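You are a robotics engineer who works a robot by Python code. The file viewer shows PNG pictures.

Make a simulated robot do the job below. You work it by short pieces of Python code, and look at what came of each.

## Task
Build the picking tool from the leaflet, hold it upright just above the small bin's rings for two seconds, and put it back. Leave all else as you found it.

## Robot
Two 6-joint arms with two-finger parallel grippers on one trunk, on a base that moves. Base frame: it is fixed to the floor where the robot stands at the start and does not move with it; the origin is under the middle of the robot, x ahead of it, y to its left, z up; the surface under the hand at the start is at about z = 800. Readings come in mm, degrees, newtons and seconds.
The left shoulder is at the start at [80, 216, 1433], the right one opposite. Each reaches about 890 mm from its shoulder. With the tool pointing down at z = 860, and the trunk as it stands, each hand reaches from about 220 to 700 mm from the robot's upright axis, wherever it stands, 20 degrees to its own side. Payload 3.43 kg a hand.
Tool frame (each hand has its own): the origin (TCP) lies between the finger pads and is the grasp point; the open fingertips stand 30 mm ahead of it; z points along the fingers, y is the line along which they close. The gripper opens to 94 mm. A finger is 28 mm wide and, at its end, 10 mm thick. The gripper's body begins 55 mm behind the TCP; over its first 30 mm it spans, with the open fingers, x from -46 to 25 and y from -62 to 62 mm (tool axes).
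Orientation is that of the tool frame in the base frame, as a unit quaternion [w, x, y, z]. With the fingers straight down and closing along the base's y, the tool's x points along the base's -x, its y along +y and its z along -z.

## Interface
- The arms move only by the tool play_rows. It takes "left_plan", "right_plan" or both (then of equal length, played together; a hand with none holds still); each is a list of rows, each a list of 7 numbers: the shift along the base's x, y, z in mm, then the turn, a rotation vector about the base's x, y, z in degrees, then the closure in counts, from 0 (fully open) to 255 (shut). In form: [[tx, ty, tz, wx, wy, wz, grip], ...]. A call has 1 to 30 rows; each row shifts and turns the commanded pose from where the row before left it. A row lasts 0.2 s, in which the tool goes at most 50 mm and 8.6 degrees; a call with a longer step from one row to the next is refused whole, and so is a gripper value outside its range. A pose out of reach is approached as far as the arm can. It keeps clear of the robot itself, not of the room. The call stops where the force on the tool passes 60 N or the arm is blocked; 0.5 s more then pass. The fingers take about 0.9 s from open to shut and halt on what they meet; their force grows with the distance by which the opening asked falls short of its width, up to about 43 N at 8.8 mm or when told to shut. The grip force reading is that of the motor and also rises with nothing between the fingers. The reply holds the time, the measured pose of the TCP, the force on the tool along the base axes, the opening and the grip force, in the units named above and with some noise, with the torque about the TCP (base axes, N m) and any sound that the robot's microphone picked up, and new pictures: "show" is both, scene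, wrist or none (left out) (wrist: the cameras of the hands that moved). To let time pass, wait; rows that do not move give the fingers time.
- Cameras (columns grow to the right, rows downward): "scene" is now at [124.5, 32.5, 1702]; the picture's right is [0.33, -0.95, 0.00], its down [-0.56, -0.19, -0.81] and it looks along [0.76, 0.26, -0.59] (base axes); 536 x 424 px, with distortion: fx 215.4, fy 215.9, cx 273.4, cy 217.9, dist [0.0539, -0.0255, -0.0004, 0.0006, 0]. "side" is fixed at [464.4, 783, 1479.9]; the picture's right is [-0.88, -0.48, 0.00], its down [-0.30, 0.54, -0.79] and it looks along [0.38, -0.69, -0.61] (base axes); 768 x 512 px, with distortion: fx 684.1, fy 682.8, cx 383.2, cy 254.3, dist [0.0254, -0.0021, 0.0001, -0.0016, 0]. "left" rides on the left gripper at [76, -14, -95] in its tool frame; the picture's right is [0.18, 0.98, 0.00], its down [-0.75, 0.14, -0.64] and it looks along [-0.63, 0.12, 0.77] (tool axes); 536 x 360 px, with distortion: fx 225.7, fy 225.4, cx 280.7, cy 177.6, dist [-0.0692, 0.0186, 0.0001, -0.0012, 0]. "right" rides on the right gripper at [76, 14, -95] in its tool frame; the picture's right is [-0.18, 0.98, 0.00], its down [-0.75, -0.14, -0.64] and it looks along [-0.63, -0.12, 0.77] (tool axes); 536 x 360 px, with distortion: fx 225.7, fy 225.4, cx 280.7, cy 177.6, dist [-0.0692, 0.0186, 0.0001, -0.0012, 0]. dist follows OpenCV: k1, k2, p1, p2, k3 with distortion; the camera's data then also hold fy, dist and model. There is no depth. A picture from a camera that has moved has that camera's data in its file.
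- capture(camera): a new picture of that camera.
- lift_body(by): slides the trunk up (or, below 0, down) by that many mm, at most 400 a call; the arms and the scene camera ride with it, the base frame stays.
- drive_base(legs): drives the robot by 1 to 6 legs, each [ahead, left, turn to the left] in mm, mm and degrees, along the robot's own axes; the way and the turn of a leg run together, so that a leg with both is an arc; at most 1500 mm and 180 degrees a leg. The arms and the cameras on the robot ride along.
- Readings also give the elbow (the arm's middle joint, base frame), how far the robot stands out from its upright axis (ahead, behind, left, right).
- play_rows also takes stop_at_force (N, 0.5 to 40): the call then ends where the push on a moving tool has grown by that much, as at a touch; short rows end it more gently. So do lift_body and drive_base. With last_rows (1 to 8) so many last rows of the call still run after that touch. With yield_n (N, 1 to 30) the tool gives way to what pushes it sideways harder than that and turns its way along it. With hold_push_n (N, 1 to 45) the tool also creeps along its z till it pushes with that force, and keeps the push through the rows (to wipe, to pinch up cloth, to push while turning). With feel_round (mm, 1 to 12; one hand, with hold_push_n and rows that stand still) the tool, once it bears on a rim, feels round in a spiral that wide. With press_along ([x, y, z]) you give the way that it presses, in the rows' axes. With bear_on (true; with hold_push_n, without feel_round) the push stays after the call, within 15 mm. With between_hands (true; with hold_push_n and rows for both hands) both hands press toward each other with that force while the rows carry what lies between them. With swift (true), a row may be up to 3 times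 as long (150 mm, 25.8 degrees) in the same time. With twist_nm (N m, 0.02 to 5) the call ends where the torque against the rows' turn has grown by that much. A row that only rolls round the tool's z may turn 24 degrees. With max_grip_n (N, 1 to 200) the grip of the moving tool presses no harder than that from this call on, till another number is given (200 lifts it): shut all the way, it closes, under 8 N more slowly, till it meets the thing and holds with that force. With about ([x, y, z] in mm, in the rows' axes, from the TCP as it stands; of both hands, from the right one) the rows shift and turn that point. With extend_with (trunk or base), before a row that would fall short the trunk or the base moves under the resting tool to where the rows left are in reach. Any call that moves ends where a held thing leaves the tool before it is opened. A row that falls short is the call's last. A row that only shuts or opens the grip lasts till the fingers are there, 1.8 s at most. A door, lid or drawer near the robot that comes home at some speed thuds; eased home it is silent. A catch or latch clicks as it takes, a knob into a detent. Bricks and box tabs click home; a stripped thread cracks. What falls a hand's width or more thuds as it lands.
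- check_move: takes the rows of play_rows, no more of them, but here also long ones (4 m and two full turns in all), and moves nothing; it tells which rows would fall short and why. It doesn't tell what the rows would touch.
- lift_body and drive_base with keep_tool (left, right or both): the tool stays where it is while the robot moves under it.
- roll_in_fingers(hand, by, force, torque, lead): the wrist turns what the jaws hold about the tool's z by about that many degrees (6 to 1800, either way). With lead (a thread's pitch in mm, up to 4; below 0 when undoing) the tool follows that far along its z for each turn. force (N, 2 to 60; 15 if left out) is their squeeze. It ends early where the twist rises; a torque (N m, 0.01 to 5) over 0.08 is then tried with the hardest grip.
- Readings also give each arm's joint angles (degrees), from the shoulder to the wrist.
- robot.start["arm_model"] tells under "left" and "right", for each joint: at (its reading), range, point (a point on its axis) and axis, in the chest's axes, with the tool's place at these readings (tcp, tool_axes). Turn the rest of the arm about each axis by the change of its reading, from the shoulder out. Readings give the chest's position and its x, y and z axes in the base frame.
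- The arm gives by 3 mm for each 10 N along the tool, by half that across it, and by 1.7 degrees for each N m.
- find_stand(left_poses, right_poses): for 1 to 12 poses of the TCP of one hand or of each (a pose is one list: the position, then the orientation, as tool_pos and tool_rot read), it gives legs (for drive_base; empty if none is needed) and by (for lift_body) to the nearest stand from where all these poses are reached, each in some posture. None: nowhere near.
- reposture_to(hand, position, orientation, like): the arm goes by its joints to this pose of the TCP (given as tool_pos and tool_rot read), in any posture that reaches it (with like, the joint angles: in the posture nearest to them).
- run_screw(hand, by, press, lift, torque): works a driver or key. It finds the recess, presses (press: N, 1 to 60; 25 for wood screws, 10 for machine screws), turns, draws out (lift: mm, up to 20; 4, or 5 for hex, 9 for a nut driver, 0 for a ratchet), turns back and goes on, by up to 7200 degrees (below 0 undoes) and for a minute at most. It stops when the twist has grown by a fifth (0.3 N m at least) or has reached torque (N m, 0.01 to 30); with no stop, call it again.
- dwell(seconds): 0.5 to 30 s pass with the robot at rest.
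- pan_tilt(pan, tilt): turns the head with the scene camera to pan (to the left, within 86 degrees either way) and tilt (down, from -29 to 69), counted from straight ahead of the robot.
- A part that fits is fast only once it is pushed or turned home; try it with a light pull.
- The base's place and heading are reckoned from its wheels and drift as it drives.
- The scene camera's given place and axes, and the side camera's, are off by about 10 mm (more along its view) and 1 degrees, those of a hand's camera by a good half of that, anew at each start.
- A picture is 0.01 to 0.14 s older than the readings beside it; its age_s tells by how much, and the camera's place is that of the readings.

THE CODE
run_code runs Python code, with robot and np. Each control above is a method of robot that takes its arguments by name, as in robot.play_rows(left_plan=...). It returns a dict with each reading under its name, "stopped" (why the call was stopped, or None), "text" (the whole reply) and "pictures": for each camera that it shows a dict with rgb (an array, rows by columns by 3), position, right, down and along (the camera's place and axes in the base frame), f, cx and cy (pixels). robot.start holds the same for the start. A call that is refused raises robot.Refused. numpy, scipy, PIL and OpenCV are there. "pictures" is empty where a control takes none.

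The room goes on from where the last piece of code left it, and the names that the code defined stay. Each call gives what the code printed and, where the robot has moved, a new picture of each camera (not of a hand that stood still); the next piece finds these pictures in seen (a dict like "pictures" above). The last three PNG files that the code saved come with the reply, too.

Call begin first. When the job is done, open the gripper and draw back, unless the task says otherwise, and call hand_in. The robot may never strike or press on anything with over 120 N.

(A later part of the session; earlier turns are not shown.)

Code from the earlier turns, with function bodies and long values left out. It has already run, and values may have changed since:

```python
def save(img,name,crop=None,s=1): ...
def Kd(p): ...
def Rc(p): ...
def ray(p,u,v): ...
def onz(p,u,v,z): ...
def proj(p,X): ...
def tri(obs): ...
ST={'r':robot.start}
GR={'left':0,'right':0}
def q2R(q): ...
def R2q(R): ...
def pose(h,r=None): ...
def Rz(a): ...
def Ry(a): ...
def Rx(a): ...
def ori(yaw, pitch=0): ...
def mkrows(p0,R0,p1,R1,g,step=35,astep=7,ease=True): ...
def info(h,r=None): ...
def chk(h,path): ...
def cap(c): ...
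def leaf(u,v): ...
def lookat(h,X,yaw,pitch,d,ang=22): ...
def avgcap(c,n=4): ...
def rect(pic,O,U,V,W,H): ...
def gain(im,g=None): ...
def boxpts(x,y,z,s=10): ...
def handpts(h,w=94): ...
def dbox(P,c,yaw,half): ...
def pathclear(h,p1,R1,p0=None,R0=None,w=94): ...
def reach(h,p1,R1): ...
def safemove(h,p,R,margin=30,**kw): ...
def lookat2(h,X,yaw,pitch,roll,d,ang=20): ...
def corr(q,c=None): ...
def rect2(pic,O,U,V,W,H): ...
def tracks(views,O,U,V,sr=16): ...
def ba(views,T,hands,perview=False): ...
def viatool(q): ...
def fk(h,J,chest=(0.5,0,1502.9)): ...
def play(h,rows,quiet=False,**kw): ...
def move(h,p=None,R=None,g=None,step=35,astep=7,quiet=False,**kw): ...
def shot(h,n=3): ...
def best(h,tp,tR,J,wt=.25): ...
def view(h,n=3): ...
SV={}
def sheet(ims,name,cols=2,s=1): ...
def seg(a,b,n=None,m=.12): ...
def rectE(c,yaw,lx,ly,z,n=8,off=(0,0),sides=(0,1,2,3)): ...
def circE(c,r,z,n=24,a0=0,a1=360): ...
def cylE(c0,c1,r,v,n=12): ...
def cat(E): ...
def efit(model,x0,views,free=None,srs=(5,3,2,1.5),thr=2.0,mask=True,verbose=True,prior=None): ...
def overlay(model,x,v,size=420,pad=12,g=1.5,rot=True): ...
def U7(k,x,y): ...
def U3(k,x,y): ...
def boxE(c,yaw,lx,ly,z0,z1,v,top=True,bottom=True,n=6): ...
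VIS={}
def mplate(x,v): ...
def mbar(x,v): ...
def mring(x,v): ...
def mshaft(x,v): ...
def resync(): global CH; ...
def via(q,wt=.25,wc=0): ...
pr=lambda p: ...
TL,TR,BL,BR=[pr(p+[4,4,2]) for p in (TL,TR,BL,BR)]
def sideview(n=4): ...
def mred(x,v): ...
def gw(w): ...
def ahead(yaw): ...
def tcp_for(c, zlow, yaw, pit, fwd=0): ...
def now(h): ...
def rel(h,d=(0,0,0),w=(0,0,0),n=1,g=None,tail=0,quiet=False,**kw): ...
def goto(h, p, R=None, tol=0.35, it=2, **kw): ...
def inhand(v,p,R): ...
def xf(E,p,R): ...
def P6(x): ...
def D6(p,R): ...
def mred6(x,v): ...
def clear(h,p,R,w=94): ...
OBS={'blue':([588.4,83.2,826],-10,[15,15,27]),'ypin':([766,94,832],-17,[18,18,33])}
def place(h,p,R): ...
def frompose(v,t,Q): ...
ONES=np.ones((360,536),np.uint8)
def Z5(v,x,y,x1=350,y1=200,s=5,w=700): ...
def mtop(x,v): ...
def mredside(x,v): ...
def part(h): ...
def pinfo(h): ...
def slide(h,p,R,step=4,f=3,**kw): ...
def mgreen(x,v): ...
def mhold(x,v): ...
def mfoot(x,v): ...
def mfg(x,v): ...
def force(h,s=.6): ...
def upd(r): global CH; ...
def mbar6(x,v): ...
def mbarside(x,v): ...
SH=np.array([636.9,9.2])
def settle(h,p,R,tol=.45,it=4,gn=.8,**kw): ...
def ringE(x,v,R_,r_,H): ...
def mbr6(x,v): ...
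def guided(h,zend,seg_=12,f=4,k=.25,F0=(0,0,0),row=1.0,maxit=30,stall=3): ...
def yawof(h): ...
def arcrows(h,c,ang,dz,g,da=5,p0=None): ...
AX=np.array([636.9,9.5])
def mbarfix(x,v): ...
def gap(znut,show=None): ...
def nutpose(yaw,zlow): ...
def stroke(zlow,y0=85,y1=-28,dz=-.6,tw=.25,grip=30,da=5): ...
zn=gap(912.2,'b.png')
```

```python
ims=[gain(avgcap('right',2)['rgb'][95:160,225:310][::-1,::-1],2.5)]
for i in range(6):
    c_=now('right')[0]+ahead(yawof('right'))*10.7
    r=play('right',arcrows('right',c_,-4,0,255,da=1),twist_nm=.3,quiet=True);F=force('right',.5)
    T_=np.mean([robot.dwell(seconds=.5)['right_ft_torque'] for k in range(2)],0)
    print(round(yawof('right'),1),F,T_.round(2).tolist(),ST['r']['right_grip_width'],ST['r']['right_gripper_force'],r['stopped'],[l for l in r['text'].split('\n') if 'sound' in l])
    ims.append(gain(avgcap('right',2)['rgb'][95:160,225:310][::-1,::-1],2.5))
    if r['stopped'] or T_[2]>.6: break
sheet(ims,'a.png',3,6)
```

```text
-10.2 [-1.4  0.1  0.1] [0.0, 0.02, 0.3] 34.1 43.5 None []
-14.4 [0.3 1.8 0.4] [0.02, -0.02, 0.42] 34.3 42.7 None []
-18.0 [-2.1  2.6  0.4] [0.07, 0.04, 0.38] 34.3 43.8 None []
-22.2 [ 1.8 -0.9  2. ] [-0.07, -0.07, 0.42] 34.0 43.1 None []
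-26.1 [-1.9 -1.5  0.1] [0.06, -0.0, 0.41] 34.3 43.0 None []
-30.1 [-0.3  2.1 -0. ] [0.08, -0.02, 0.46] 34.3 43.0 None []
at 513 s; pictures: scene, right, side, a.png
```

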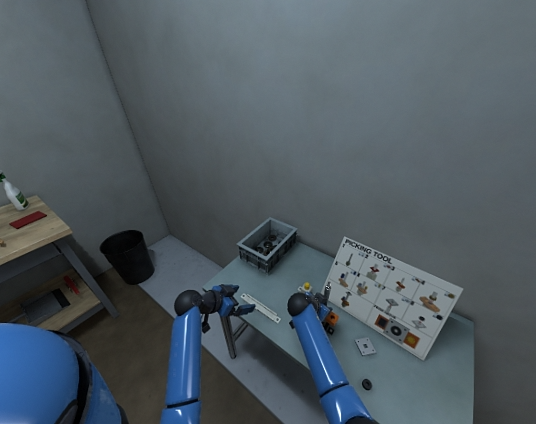

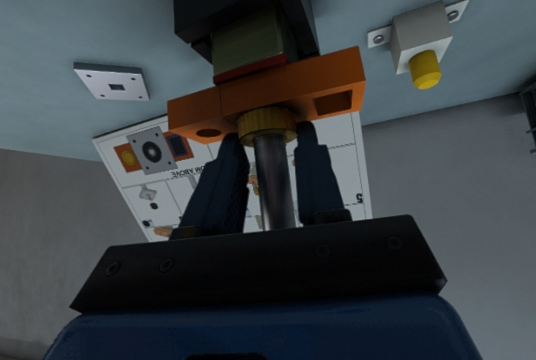

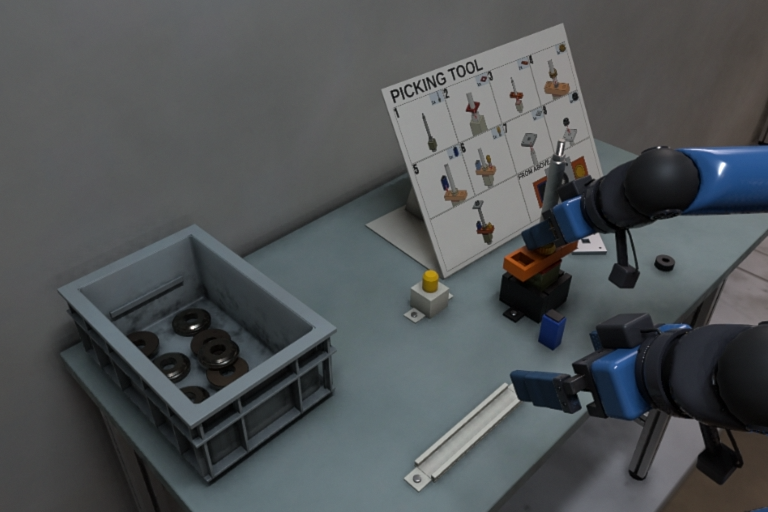

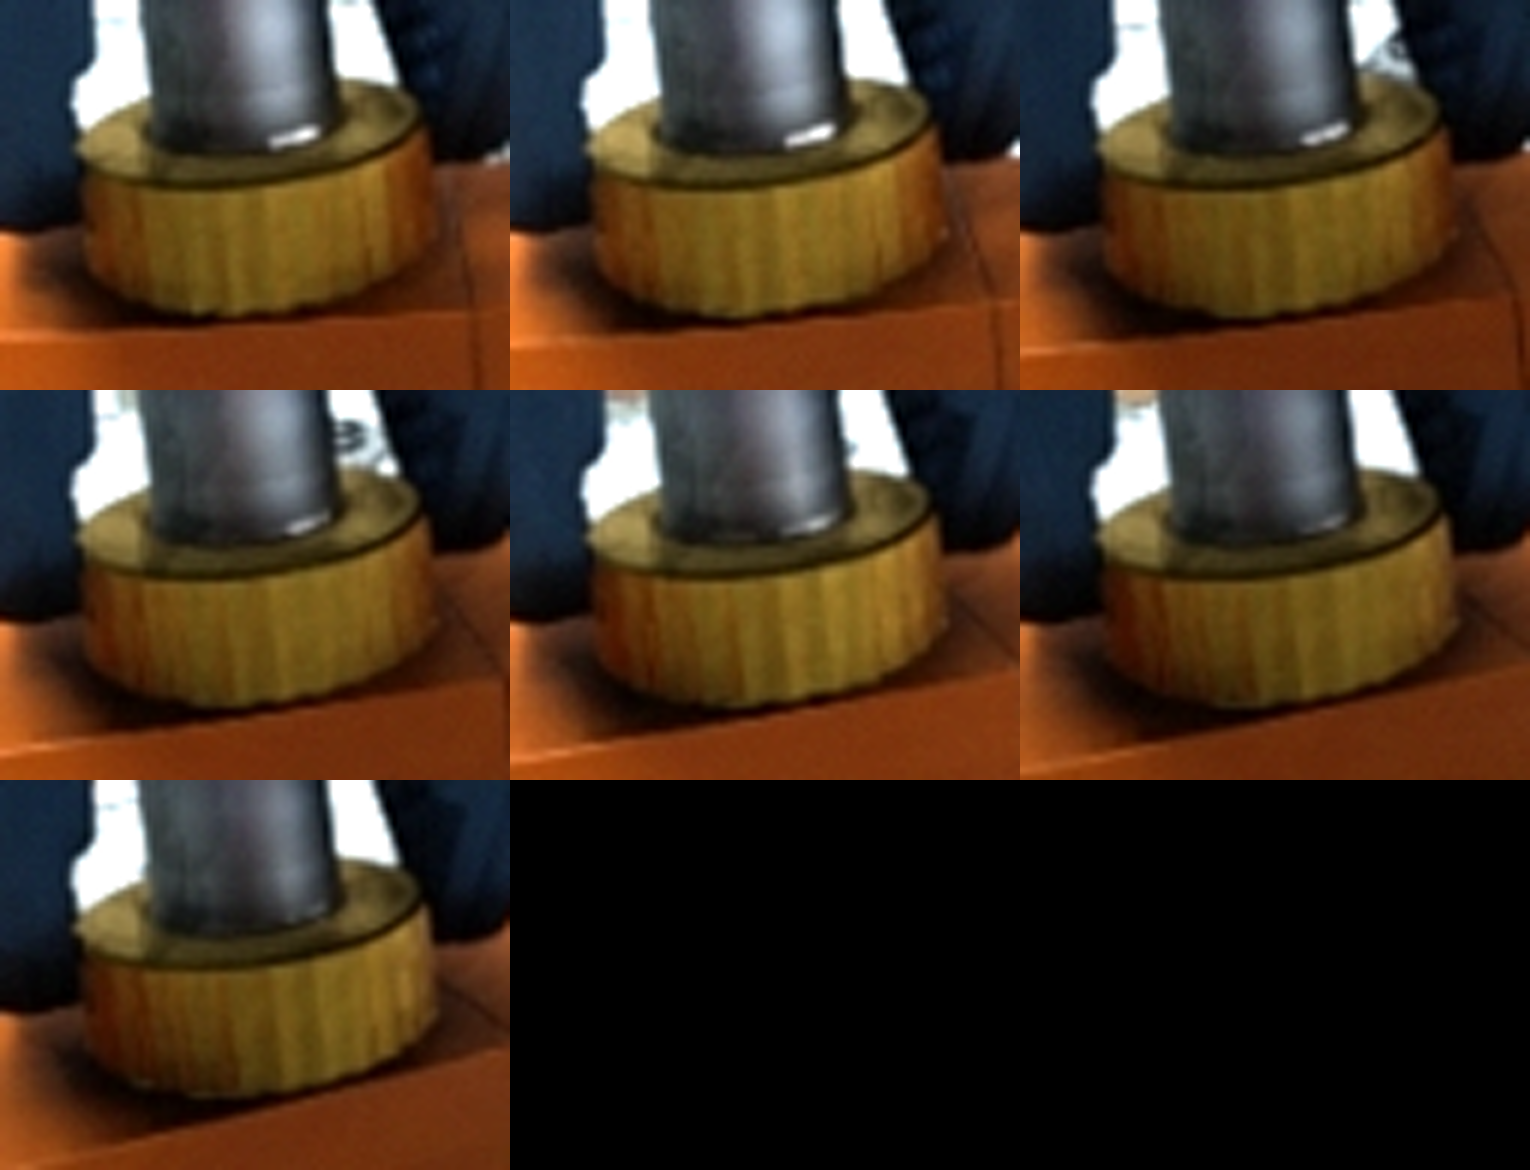

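```python
r=stroke(904.3,y0=45,y1=41,dz=0,da=1,tw=.6,grip=43)
ims=[]
for i in range(10):
    c_=now('right')[0]+ahead(yawof('right'))*10.7
    r=play('right',arcrows('right',c_,-4,0,255,da=1),twist_nm=.5,quiet=True);F=force('right',.5)
    T_=np.mean([robot.dwell(seconds=.5)['right_ft_torque'] for k in range(2)],0)
    print(round(yawof('right'),1),F,T_.round(2).tolist(),ST['r']['right_grip_width'],ST['r']['right_gripper_force'],r['stopped'],[l for l in r['text'].split('\n') if 'sound' in l])
    ims.append(gain(avgcap('right',2)['rgb'][95:160,225:310][::-1,::-1],2.5))
    if r['stopped'] or T_[2]>.62: break
sheet(ims,'a.png',4,5)
```

```text
err [0.6 0.2 0.7] F0 [ 1.5  0.1 -0. ] -> yaw 41.7 z 936.8 F [ 1.  -1.   1.2] T [-0.06, -0.06, 0.3] w 35.0 None []
37.4 [ 2.8 -0.1  1.1] [0.06, -0.02, 0.18] 34.5 41.4 None []
33.5 [ 0.4 -1.2  1.3] [-0.02, 0.0, 0.16] 34.1 39.5 None []
29.8 [-2.4  1.2 -0. ] [0.03, 0.04, 0.33] 34.1 39.6 None []
26.0 [ 0.8 -2.   3.1] [0.02, -0.06, 0.44] 34.2 39.4 None []
22.1 [ 0.8 -2.4  1.1] [-0.08, -0.06, 0.43] 34.3 40.6 None []
18.0 [ 0.5 -2.6  0.6] [-0.04, -0.02, 0.44] 34.8 40.8 None []
13.9 [-1.5  2.7  2.6] [0.04, 0.02, 0.37] 34.8 41.9 None []
10.0 [-1.   2.4  2.2] [-0.01, 0.01, 0.4] 34.8 42.9 None []
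5.6 [1.9 2.2 1. ] [0.0, -0.04, 0.3] 35.1 43.0 None []
1.8 [-2.6  1.3  1.4] [0.02, 0.05, 0.29] 34.7 42.9 None []
at 555 s; pictures: scene, right, side, a.png
```

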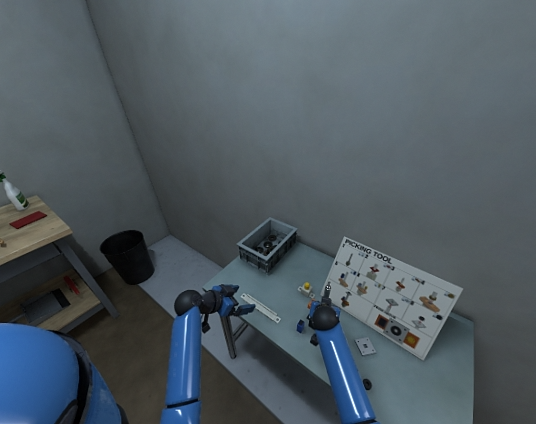

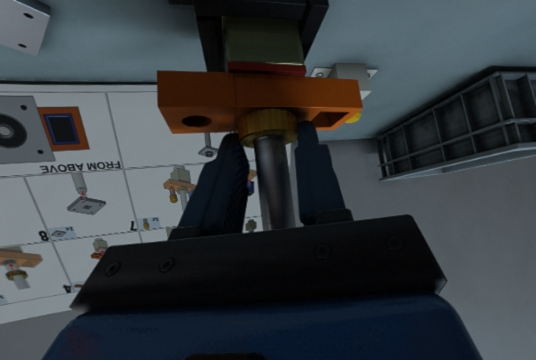

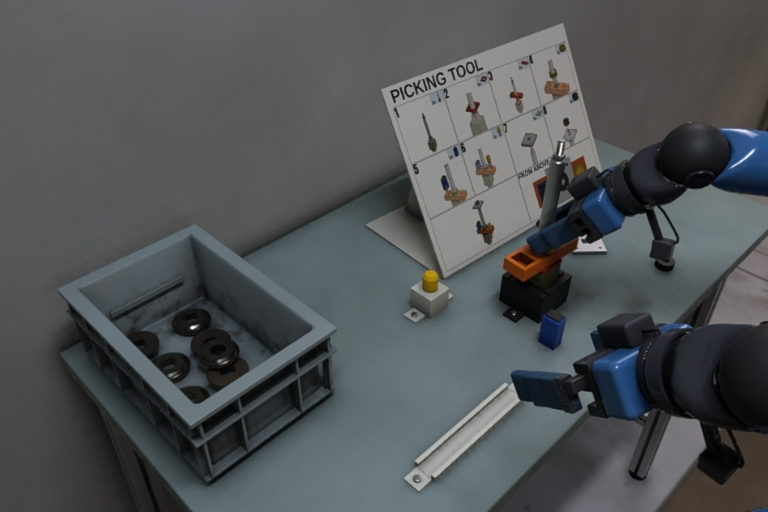

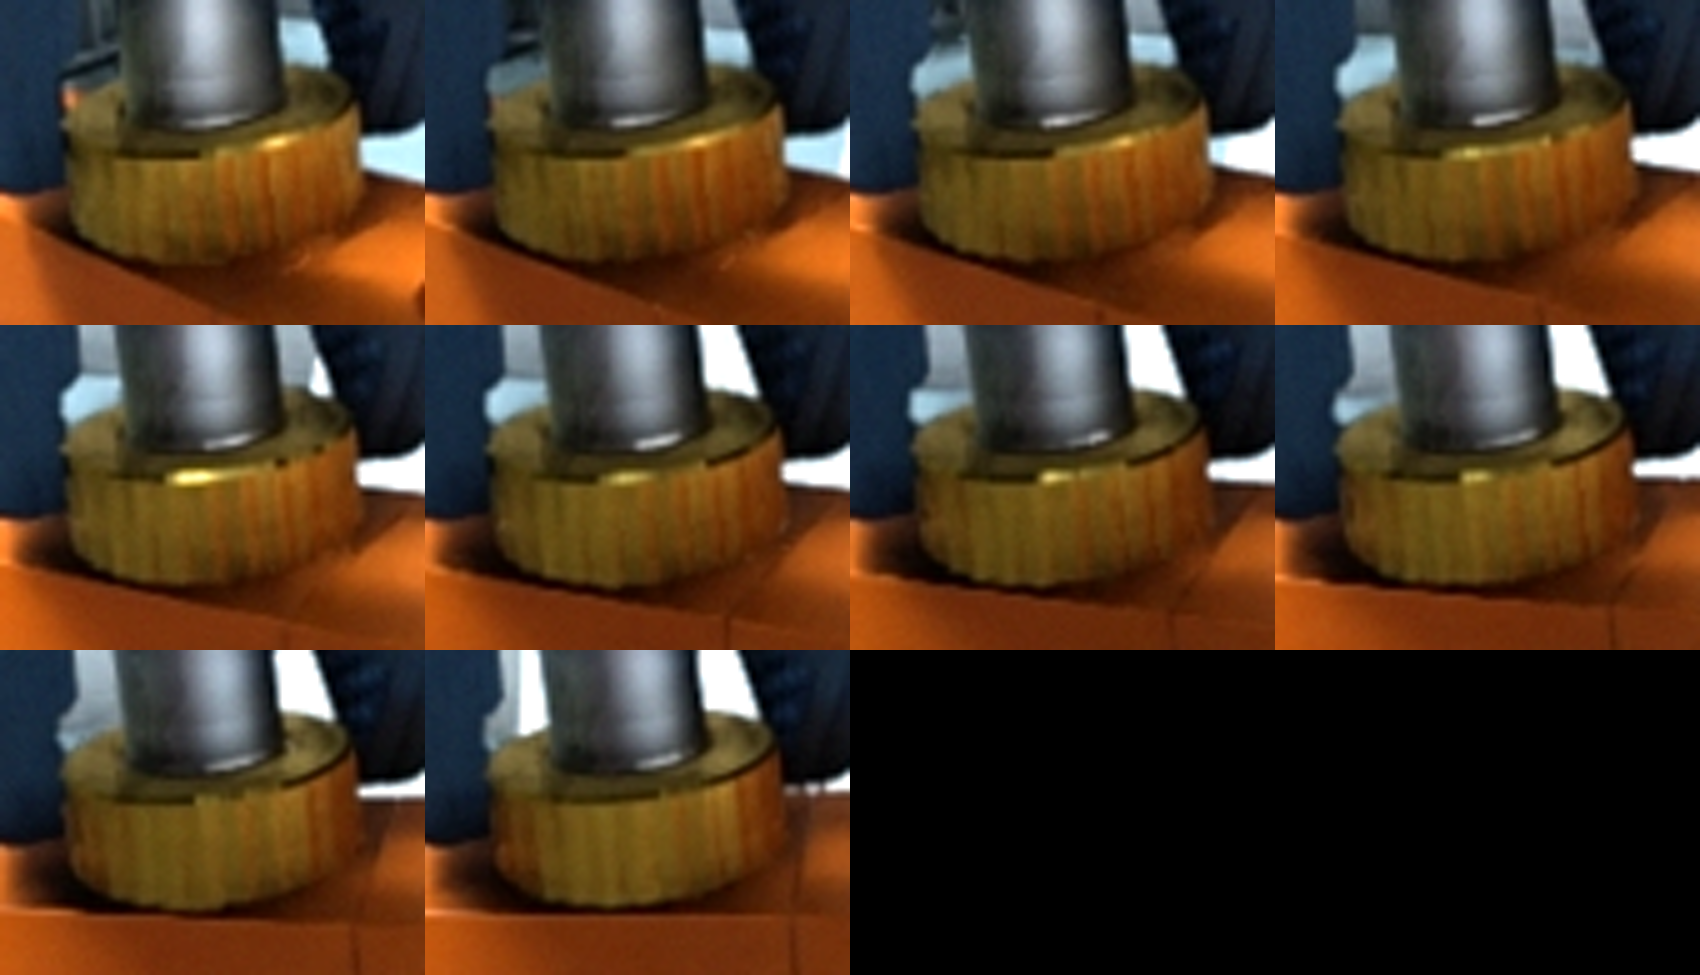

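```python
rel('right',g=gw(56),quiet=True)
rel('right',-ahead(2)*50+[0,0,25],n=5,tail=1,quiet=True)
p,R=lookat2('right',[637,9,901],-10,64,0,180,25);print(p,pathclear('right',p,R))
safemove('right',p,R,margin=8,g=0)
vr=dict(view('right',5),mask=ONES);print(vr['position'])
save(gain(vr['rgb'][70:170,190:350][::-1,::-1],1.8),'a.png',s=8)
```

```text
[577.2  19.5 930.8] {'leaf': (177, 'fing'), 'table': (72, 'cam'), 'shaft': (43, 'fing'), 'holder': (30, 'fing'), 'bin': (278, 'fing'), 'other': (147, 'body'), 'blue': (52, 'fing'), 'ypin': (140, 'fing'), 'bar': (16, 'fing')}
right t 560.3 p [575.9  18.8 931.1] z [0.885, -0.151, -0.441] y [0.167, 0.986, -0.001] F [0.1, 0.3, 0.0] T [-0.01, -0.01, 0.02] w 93.7 gf 0.0 J [-40.2, 9.1, 0.0, 79.9, -57.9, -54.1, 70.6]  
[461.6  58.7 904.8]
at 561 s; pictures: scene, right, side, a.png
```

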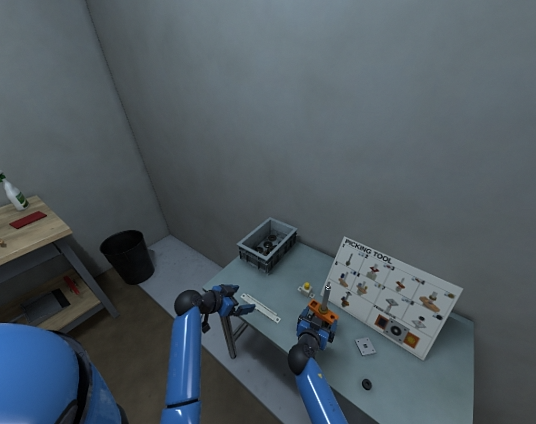

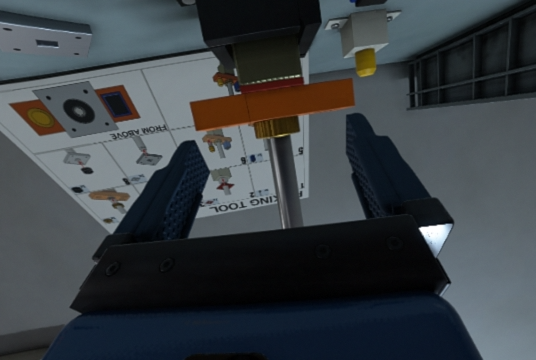

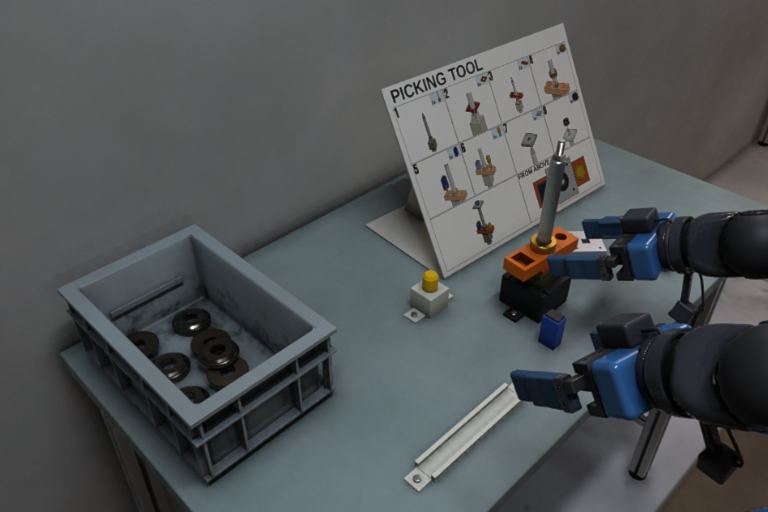

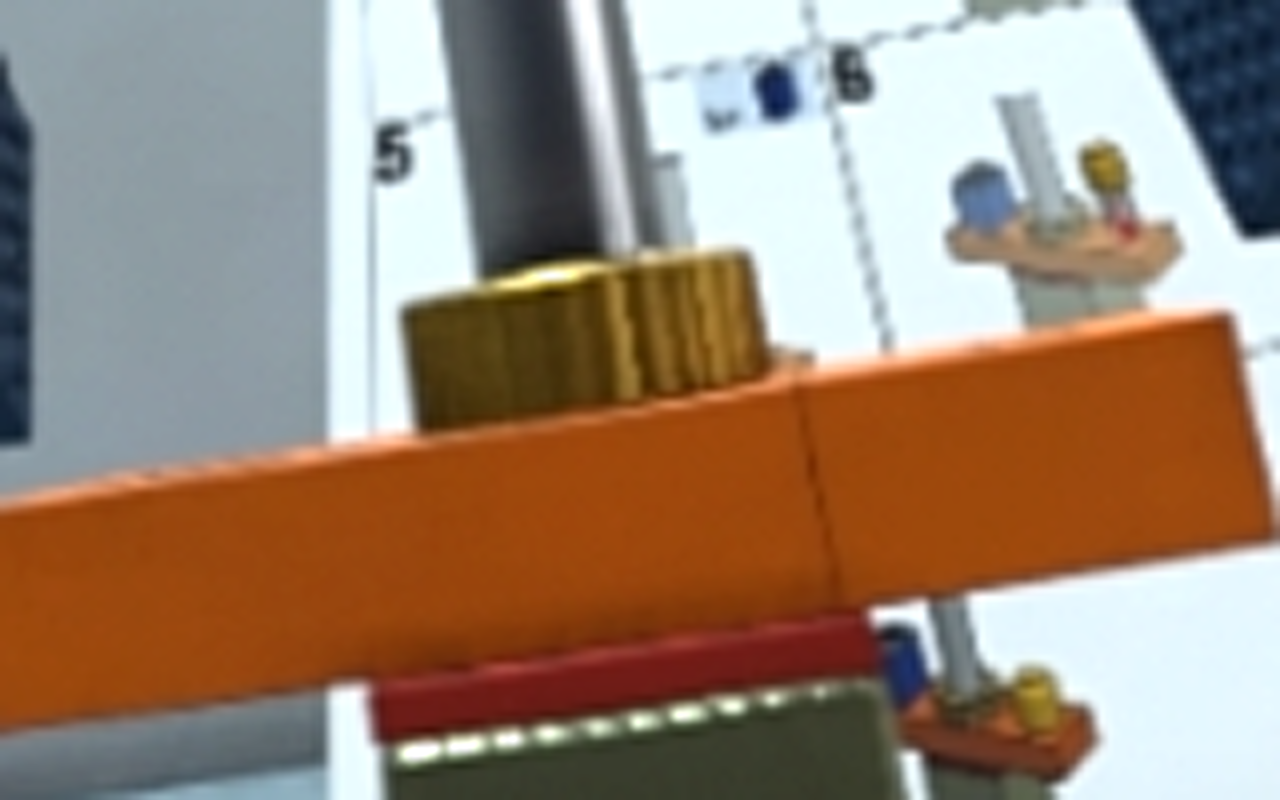

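```python
AV={}
safemove('right',[540,20,985],ori(-10,40),quiet=True,margin=10)
for name,X_,yaw,pit,d,ang in [('r1',[625,30,895],-15,30,250,24),('r2',[630,20,895],30,30,240,24),('r3',[630,20,895],70,32,250,24)]:
    p,R=lookat2('right',X_,yaw,pit,0,d,ang)
    if safemove('right',p,R,margin=20,quiet=True): AV[name]=view('right')
safemove('right',[580,-170,1000],ori(70,45),quiet=True,margin=20)
for name,X_,yaw,pit,d,ang in [('l1',[600,75,865],-15,35,215,22),('l2',[610,70,865],-60,35,215,22),('l3',[620,65,875],-100,35,215,22)]:
    p,R=lookat2('left',X_,yaw,pit,0,d,ang)
    if safemove('left',p,R,margin=20,quiet=True): AV[name]=view('left')
print(AV.keys())
def mblue(x,v):
    c=(x['x'],x['y']);return boxE(c,x['yaw'],x['lx'],x['ly'],x['z0'],x['z1'],v,top=False,n=8)+rectE(c,x['yaw'],x['cx'],x['cy'],x['zc'],4)
sheet([gain(v['rgb'][:220,130:430][::-1,::-1],1.4) for v in AV.values()],'a.png',3,2)
```

```text
dict_keys(['r1', 'r2', 'r3', 'l1', 'l2', 'l3'])
at 579 s; pictures: scene, right, left, side, a.png
```

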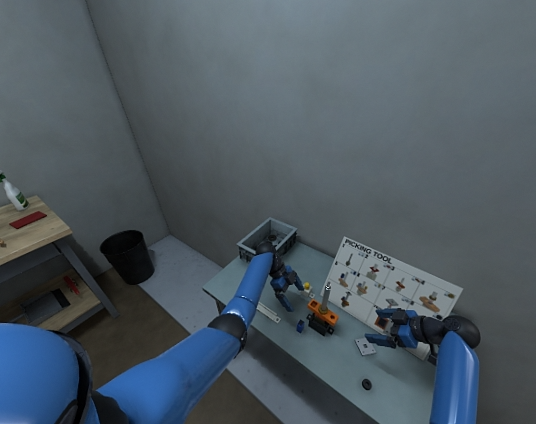

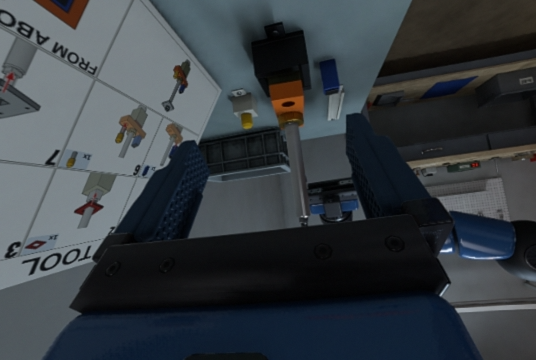

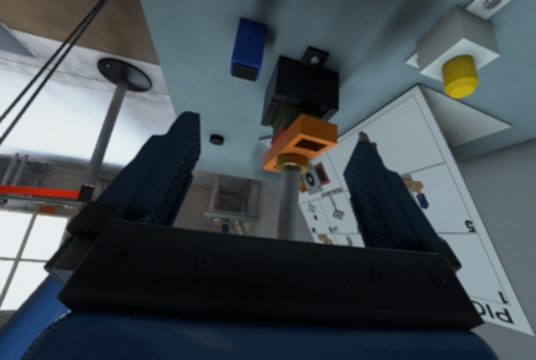

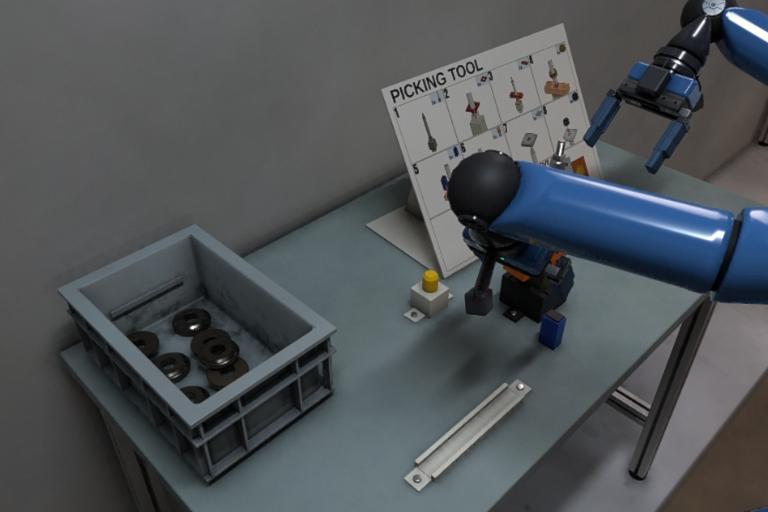

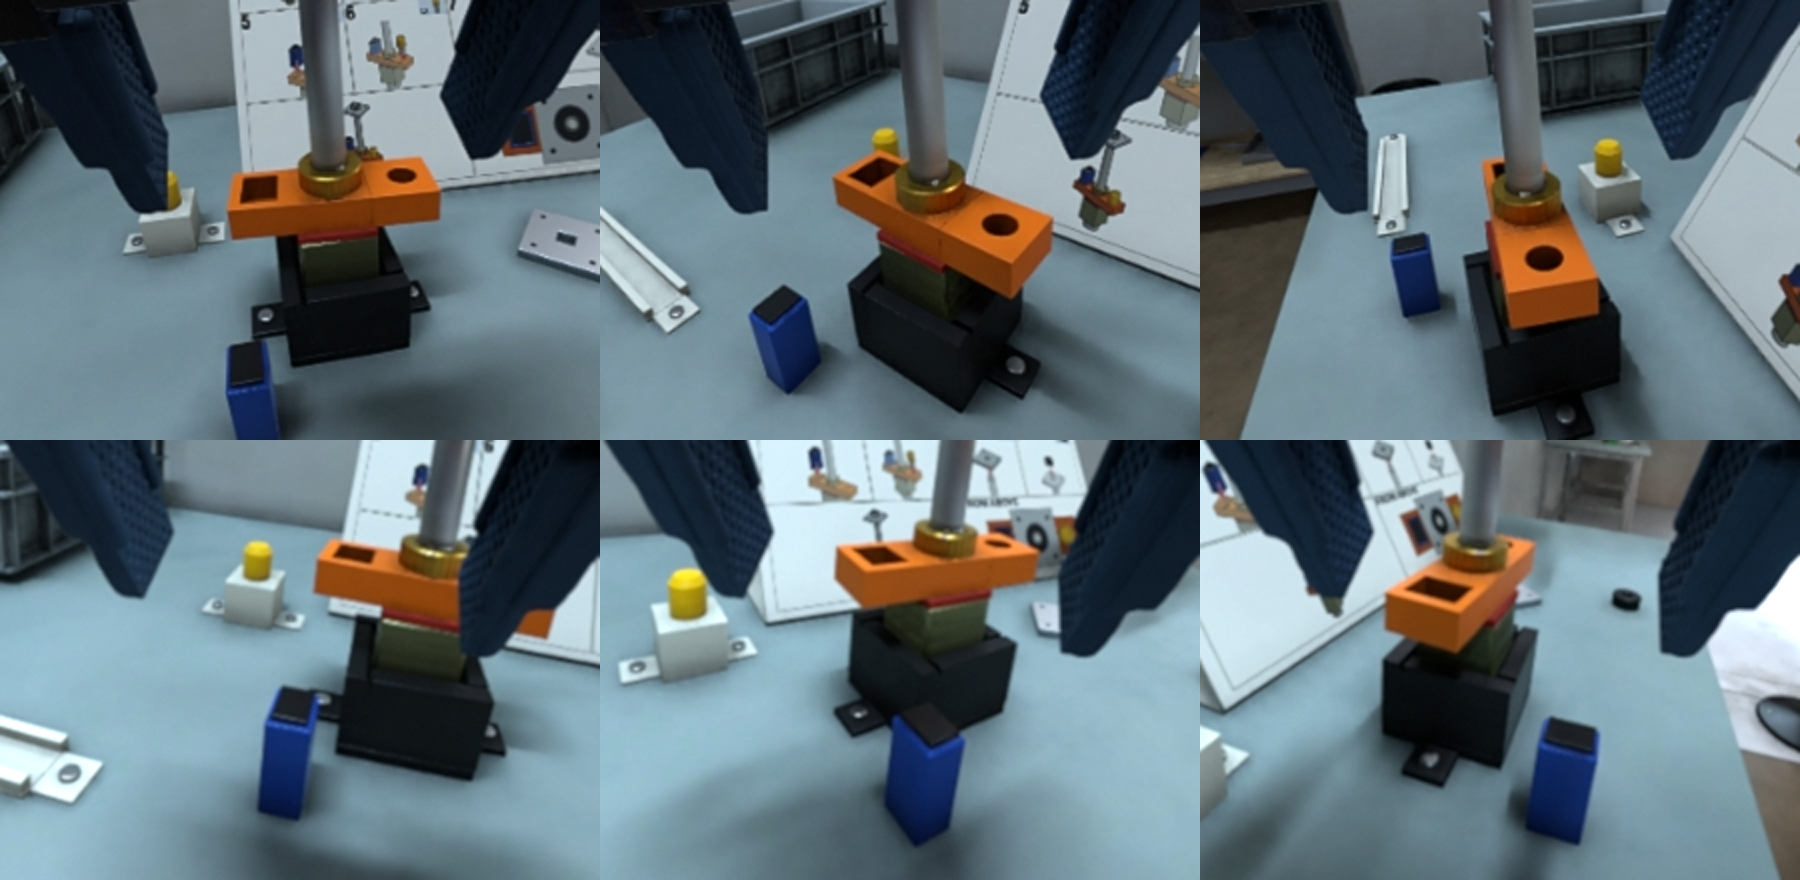

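```python
VIS.clear()
VB=[AV[k] for k in('r2','r3','l1','l2','l3')]+[SV['b1'],SV['b2']]
BLU=efit(mblue,dict(x=588.4,y=83.2,yaw=-16,lx=26,ly=20,z0=800,z1=848,cx=22,cy=16,zc=852),VB,free=['x','y','yaw','lx','ly','z0','cx','cy','zc'],srs=(3,2,1.5,1))
def mbarall(x,v):
    p,Q=P6(x);cl=Q.inv().apply(v['position']-p);fr=VIS.setdefault(('b',id(v)),[cl[0]>57.75,cl[1]>18.9,cl[0]<-57.75,cl[1]<-18.9])
    C=[(57.75,-18.9),(57.75,18.9),(-57.75,18.9),(-57.75,-18.9)]
    E=rectE((0,0),0,115.5,37.8,0,8,sides=(0,2))+[seg((s*24,t*18.9,0),(s*57,t*18.9,0),6) for s in(1,-1) for t in(1,-1)]+rectE((0,0),0,20.7,26.7,0,5,off=(40.9,0))+circE((-40.9,0),8.3,0,16)
    for i in range(4):
        if fr[i]: E+=rectE((0,0),0,115.5,37.8,-20,10,sides=(i,))
        if fr[i]!=fr[i-1]: E.append(seg((*C[i],0),(*C[i],-20),5))
    return xf(E,p,Q)+cylE(p+Q.apply([0,0,25]),p+Q.apply([0,0,x.get('hs',100)]),9.55,v,12)
ASM=efit(mbarall,dict(x=637,y=9.5,z=900,yaw=71,ry=0,rx=0),list(AV.values()),srs=(4,3,2,1.2))
sheet([overlay(mblue,BLU,v,300,g=1.8) for v in VB[:6]]+[overlay(mbarall,ASM,v,300) for v in AV.values()],'a.png',6)
```

```text
{'x': 588.13, 'y': 82.26, 'yaw': -16.15, 'lx': 24.45, 'ly': 18.59, 'z0': 800.57, 'z1': 848, 'cx': 22.52, 'cy': 16.2, 'zc': 851.87} mad 0.2 n 286
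{'x': 637.01, 'y': 9.59, 'z': 900.05, 'yaw': 68.17, 'ry': 0.24, 'rx': 0.34} mad 0.33 n 604
at 579 s; pictures: a.png
```

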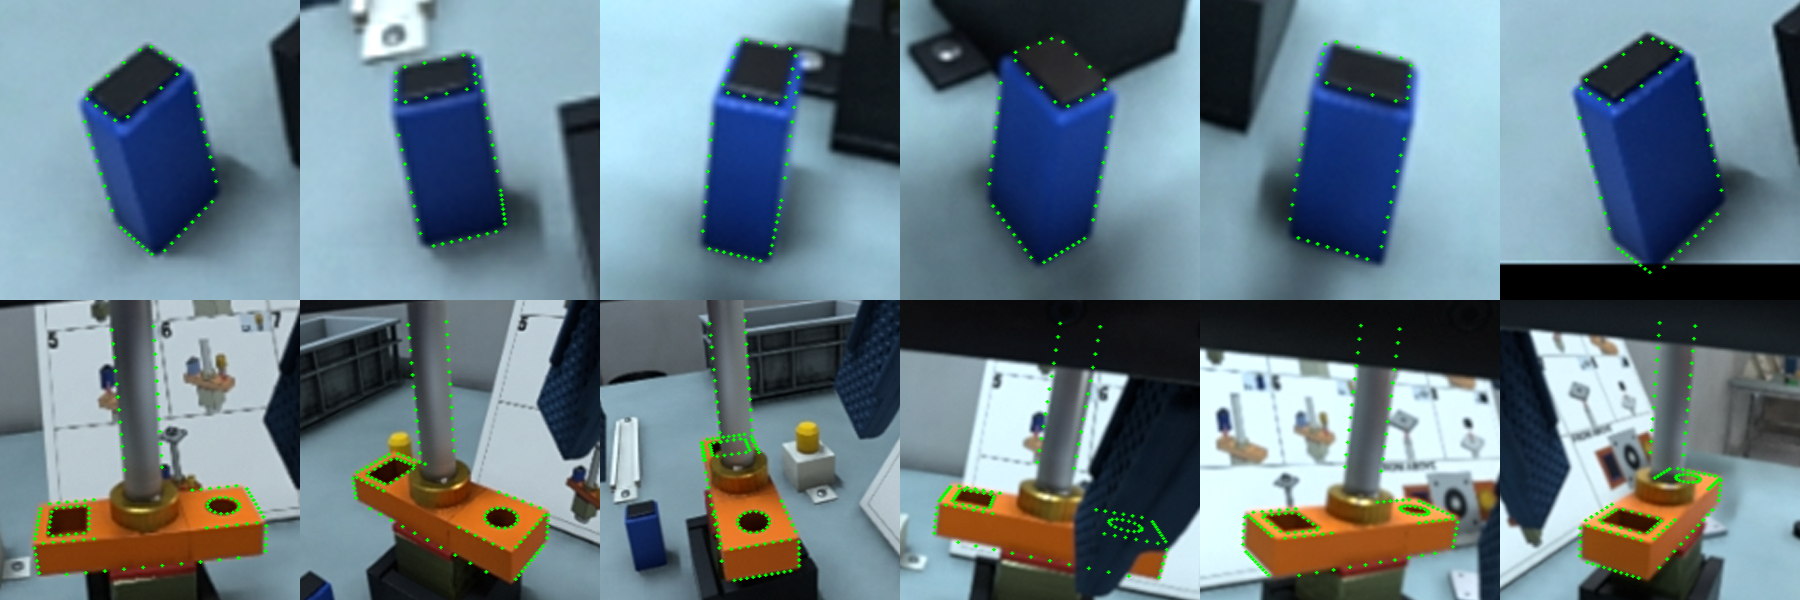

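```python
VIS.clear()
VH=[AV[k] for k in('r1','r2','r3','l1','l2','l3')]
HD=efit(mhold,dict(x=637,y=9.6,yaw=-16,lx=68,ly=68,z0=800,z1=848),VH,srs=(5,3,2,1.5,1),free=['x','y','yaw','lx','ly','z0'])
sheet([overlay(mhold,HD,v,400,g=2.5) for v in VH],'a.png',3)
def _clear(h,p,R,w=94):
    out={}
    for k,P in handpts(h,w).items():
        P=R.apply(P)+p
        U=(TR-TL);V_=(BL-TL);a=np.clip((P-TL)@U/(U@U),0,1);b=np.clip((P-TL)@V_/(V_@V_),0,1)
        d={'leaf':np.linalg.norm(P-(TL+a[:,None]*U+b[:,None]*V_),axis=1).min(),'table':P[:,2].min()-800,
           'shaft':np.hypot(np.maximum(np.linalg.norm(P[:,:2]-SH,axis=1)-10,0),np.maximum(P[:,2]-1070,0)).min(),
           'holder':dbox(P,[HD['x'],HD['y'],826],HD['yaw'],[HD['lx']/2+1,HD['ly']/2+1,27]).min(),'bin':dbox(P,[965,350,850],-16,[158,103,57]).min()}
        for a,b in d.items():
            if b<out.get(a,(1e9,))[0]: out[a]=(round(float(b)),k)
    return out
OBS['bar']=([637,9.6,890],68.2,[58,19,10])
for pit in(22,26,30):
    R=ori(-106.15,pit);p=tcp_for((BLU['x'],BLU['y']),826,-106.15,pit,3)
    R2=ori(-111.8,pit);p2=tcp_for((652.2,47.6),826+86,-111.8,pit,3)
    print(pit,p,clear('left',p,R,40));print(clear('left',p2,R2,36))
    chk('left',[(p+[0,0,60],R),(p,R),(p+[0,0,115],R),(p2+[0,0,30],R2),(p2,R2)])
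```

```text
Traceback (most recent call last):
  File "code58", line 4, in <module>
    HD=efit(mhold,dict(x=637,y=9.6,yaw=-16,lx=68,ly=68,z0=800,z1=848),VH,srs=(5,3,2,1.5,1),free=['x','y','yaw','lx','ly','z0'])
  File "code16", line 38, in efit
    s_=least_squares(f,[x[k] for k in free],loss='cauchy',f_scale=.35,diff_step=None);x.update(zip(free,map(float,s_.x)))
  File "code16", line 35, in f
    e=[((proj(v,cat(model(y,v))[0])-o[0])*o[1]).sum(1)[o[2]] for v,o in zip(views,obs)]
         ~~~~~~~~~~~~~~~~~~~~~~~~~~^~~~~
ValueError: operands could not be broadcast together with shapes (30,2) (40,2)
at 579 s; pictures: none, as the robot has not moved
```

```python
def boxE(c,yaw,lx,ly,z0,z1,v,top=True,bottom=True,n=6,tag=''):
    R=Rz(yaw);C=[np.array([c[0],c[1],0])+R.apply([sx*lx/2,sy*ly/2,0]) for sx,sy in((1,-1),(1,1),(-1,1),(-1,-1))]
    Ns=[R.apply(a) for a in([1,0,0],[0,1,0],[-1,0,0],[0,-1,0])]
    fr=VIS.setdefault((id(v),tag),[float((v['position']-C[i])@Ns[i])>0 for i in range(4)])
    Z=lambda p,z:np.array([p[0],p[1],z]);E=[]
    for i in range(4):
        if top: E.append(seg(Z(C[i],z1),Z(C[(i+1)%4],z1),n))
        if fr[i] and bottom: E.append(seg(Z(C[i],z0),Z(C[(i+1)%4],z0),n))
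        if fr[i]!=fr[i-1]: E.append(seg(Z(C[i],z0),Z(C[i],z1),n))
    return E
_efit=efit
def efit(*a,**k): VIS.clear(); return _efit(*a,**k)
HD=efit(mhold,dict(x=637,y=9.6,yaw=-16,lx=68,ly=68,z0=800,z1=848),VH,srs=(5,3,2,1.5,1),free=['x','y','yaw','lx','ly','z0'])
sheet([overlay(mhold,HD,v,400,g=2.5) for v in VH],'a.png',3)
def _clear(h,p,R,w=94):
    out={}
    for k,P in handpts(h,w).items():
        P=R.apply(P)+p
        U=(TR-TL);V_=(BL-TL);a=np.clip((P-TL)@U/(U@U),0,1);b=np.clip((P-TL)@V_/(V_@V_),0,1)
        d={'leaf':np.linalg.norm(P-(TL+a[:,None]*U+b[:,None]*V_),axis=1).min(),'table':P[:,2].min()-800,
           'shaft':np.hypot(np.maximum(np.linalg.norm(P[:,:2]-SH,axis=1)-10,0),np.maximum(P[:,2]-1070,0)).min(),
           'holder':dbox(P,[HD['x'],HD['y'],826],HD['yaw'],[HD['lx']/2+1,HD['ly']/2+1,27]).min(),'bin':dbox(P,[965,350,850],-16,[158,103,57]).min()}
        for a,b in d.items():
            if b<out.get(a,(1e9,))[0]: out[a]=(round(float(b)),k)
    return out
OBS['bar']=([637,9.6,890],68.2,[58,19,10])
for pit in(22,26,30):
    R=ori(-106.15,pit);p=tcp_for((BLU['x'],BLU['y']),826,-106.15,pit,3)
    R2=ori(-111.8,pit);p2=tcp_for((652.2,47.6),826+86,-111.8,pit,3)
    print(pit,p,clear('left',p,R,40));print(clear('left',p2,R2,36))
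    chk('left',[(p+[0,0,60],R),(p,R),(p+[0,0,115],R),(p2+[0,0,30],R2),(p2,R2)])
```

```text
{'x': 636.89, 'y': 9.19, 'yaw': -16.86, 'lx': 70.47, 'ly': 70.76, 'z0': 801.43, 'z1': 848} mad 0.15 n 185
22 [588.5  83.5 859.1] {'leaf': (159, 'fing'), 'table': (26, 'fing'), 'shaft': (26, 'body'), 'holder': (1, 'fing'), 'bin': (174, 'cam'), 'other': (191, 'body'), 'blue': (3, 'fing'), 'ypin': (94, 'body'), 'bar': (17, 'body')}
{'leaf': (131, 'fing'), 'table': (112, 'fing'), 'shaft': (11, 'body'), 'holder': (59, 'fing'), 'bin': (166, 'cam'), 'other': (176, 'body'), 'blue': (65, 'fing'), 'ypin': (90, 'fing'), 'bar': (12, 'fing')}
every row is in reach
26 [589.1  85.7 859.1] {'leaf': (159, 'fing'), 'table': (26, 'fing'), 'shaft': (33, 'body'), 'holder': (1, 'fing'), 'bin': (168, 'cam'), 'other': (200, 'body'), 'blue': (3, 'fing'), 'ypin': (93, 'body'), 'bar': (17, 'fing')}
{'leaf': (131, 'fing'), 'table': (112, 'fing'), 'shaft': (16, 'fing'), 'holder': (59, 'fing'), 'bin': (156, 'cam'), 'other': (184, 'body'), 'blue': (65, 'fing'), 'ypin': (90, 'fing'), 'bar': (12, 'fing')}
every row is in reach
30 [589.8  87.9 859. ] {'leaf': (159, 'fing'), 'table': (26, 'fing'), 'shaft': (40, 'body'), 'holder': (1, 'fing'), 'bin': (163, 'cam'), 'other': (209, 'body'), 'blue': (3, 'fing'), 'ypin': (92, 'body'), 'bar': (18, 'fing')}
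{'leaf': (131, 'fing'), 'table': (112, 'fing'), 'shaft': (17, 'fing'), 'holder': (59, 'fing'), 'bin': (146, 'cam'), 'other': (189, 'fing'), 'blue': (65, 'fing'), 'ypin': (90, 'fing'), 'bar': (12, 'fing')}
every row is in reach
at 579 s; pictures: scene, side, a.png
```

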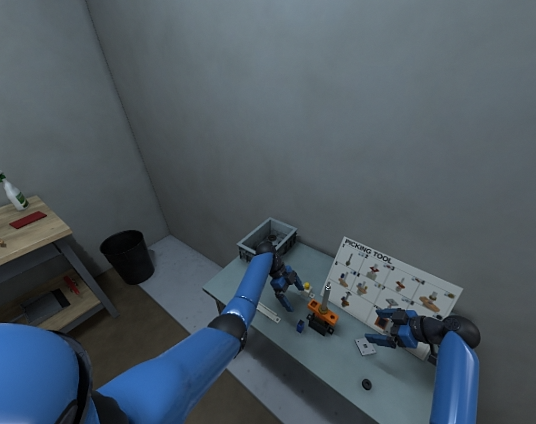

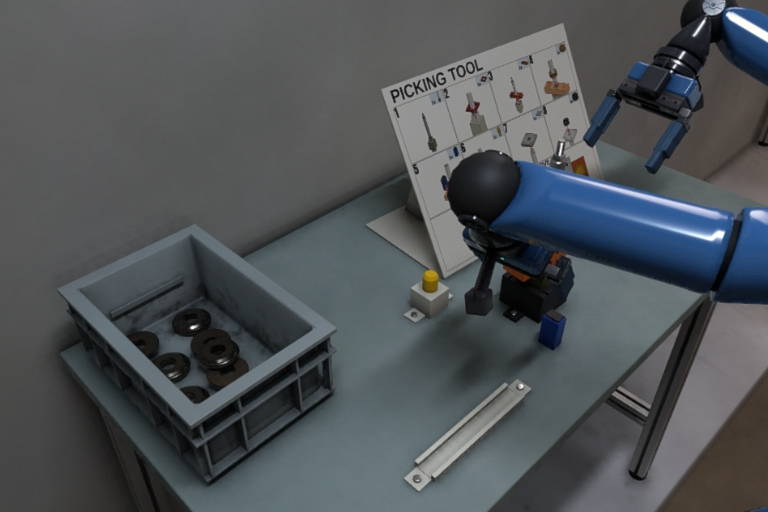

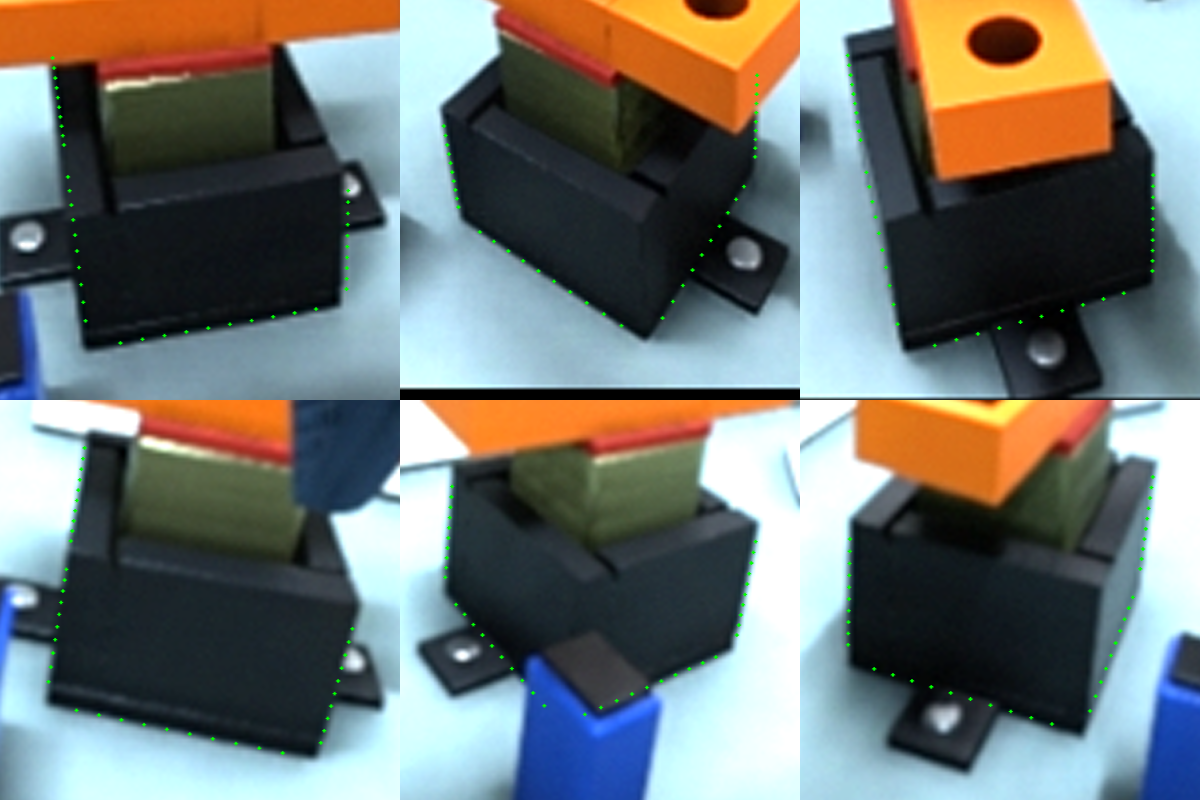

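```python
yb=-106.15;R=ori(yb,28);p=tcp_for((BLU['x'],BLU['y']),825,yb,28,10)
print(clear('left',p,R,40))
pre=p-ahead(yb)*15+[0,0,50];print(pathclear('left',pre,R,w=40))
rel('left',g=gw(40),quiet=True)
move('left',pre,R,step=15);settle('left',pre,R,tol=.8,it=2)
move('left',p,R,step=4,stop_at_force=4);settle('left',p,R,tol=.7,it=2,stop_at_force=4)
v4=dict(view('left'),mask=ONES)
sheet([overlay(mblue,BLU,v4,600,pad=30,g=1.8)],'a.png',1)
```

```text
{'leaf': (160, 'fing'), 'table': (25, 'fing'), 'shaft': (44, 'body'), 'holder': (5, 'fing'), 'bin': (161, 'cam'), 'other': (212, 'body'), 'blue': (3, 'fing'), 'ypin': (93, 'body'), 'bar': (18, 'fing')}
{'leaf': (177, 'fing'), 'table': (75, 'fing'), 'shaft': (58, 'fing'), 'holder': (40, 'fing'), 'bin': (147, 'cam'), 'other': (222, 'body'), 'blue': (24, 'fing'), 'ypin': (110, 'fing'), 'bar': (17, 'fing')}
left t 583.5 p [595.4 113.  907.4] z [-0.127, -0.454, -0.882] y [0.961, -0.277, 0.005] F [0.3, -0.2, -0.7] T [0.01, -0.01, -0.01] w 39.6 gf 0.0 J [-1.1, 32.0, 0.0, 57.5, 27.3, -96.4, -103.8]  
settle 1 err [ 0.3 -0.3  0.2] [-0.4, 0.26, -0.11]
left t 588.2 p [590.2  99.1 858.5] z [-0.127, -0.454, -0.882] y [0.96, -0.279, 0.005] F [-0.4, -0.5, 0.5] T [0.03, -0.03, -0.01] w 39.6 gf 0.1 J [-2.5, 33.6, 0.0, 45.6, 27.4, -86.6, -107.2]  
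settle 1 err [ 0.1  0.2 -0.7] [-0.12, 0.24, -0.07]
at 591 s; pictures: scene, left, side, a.png
```

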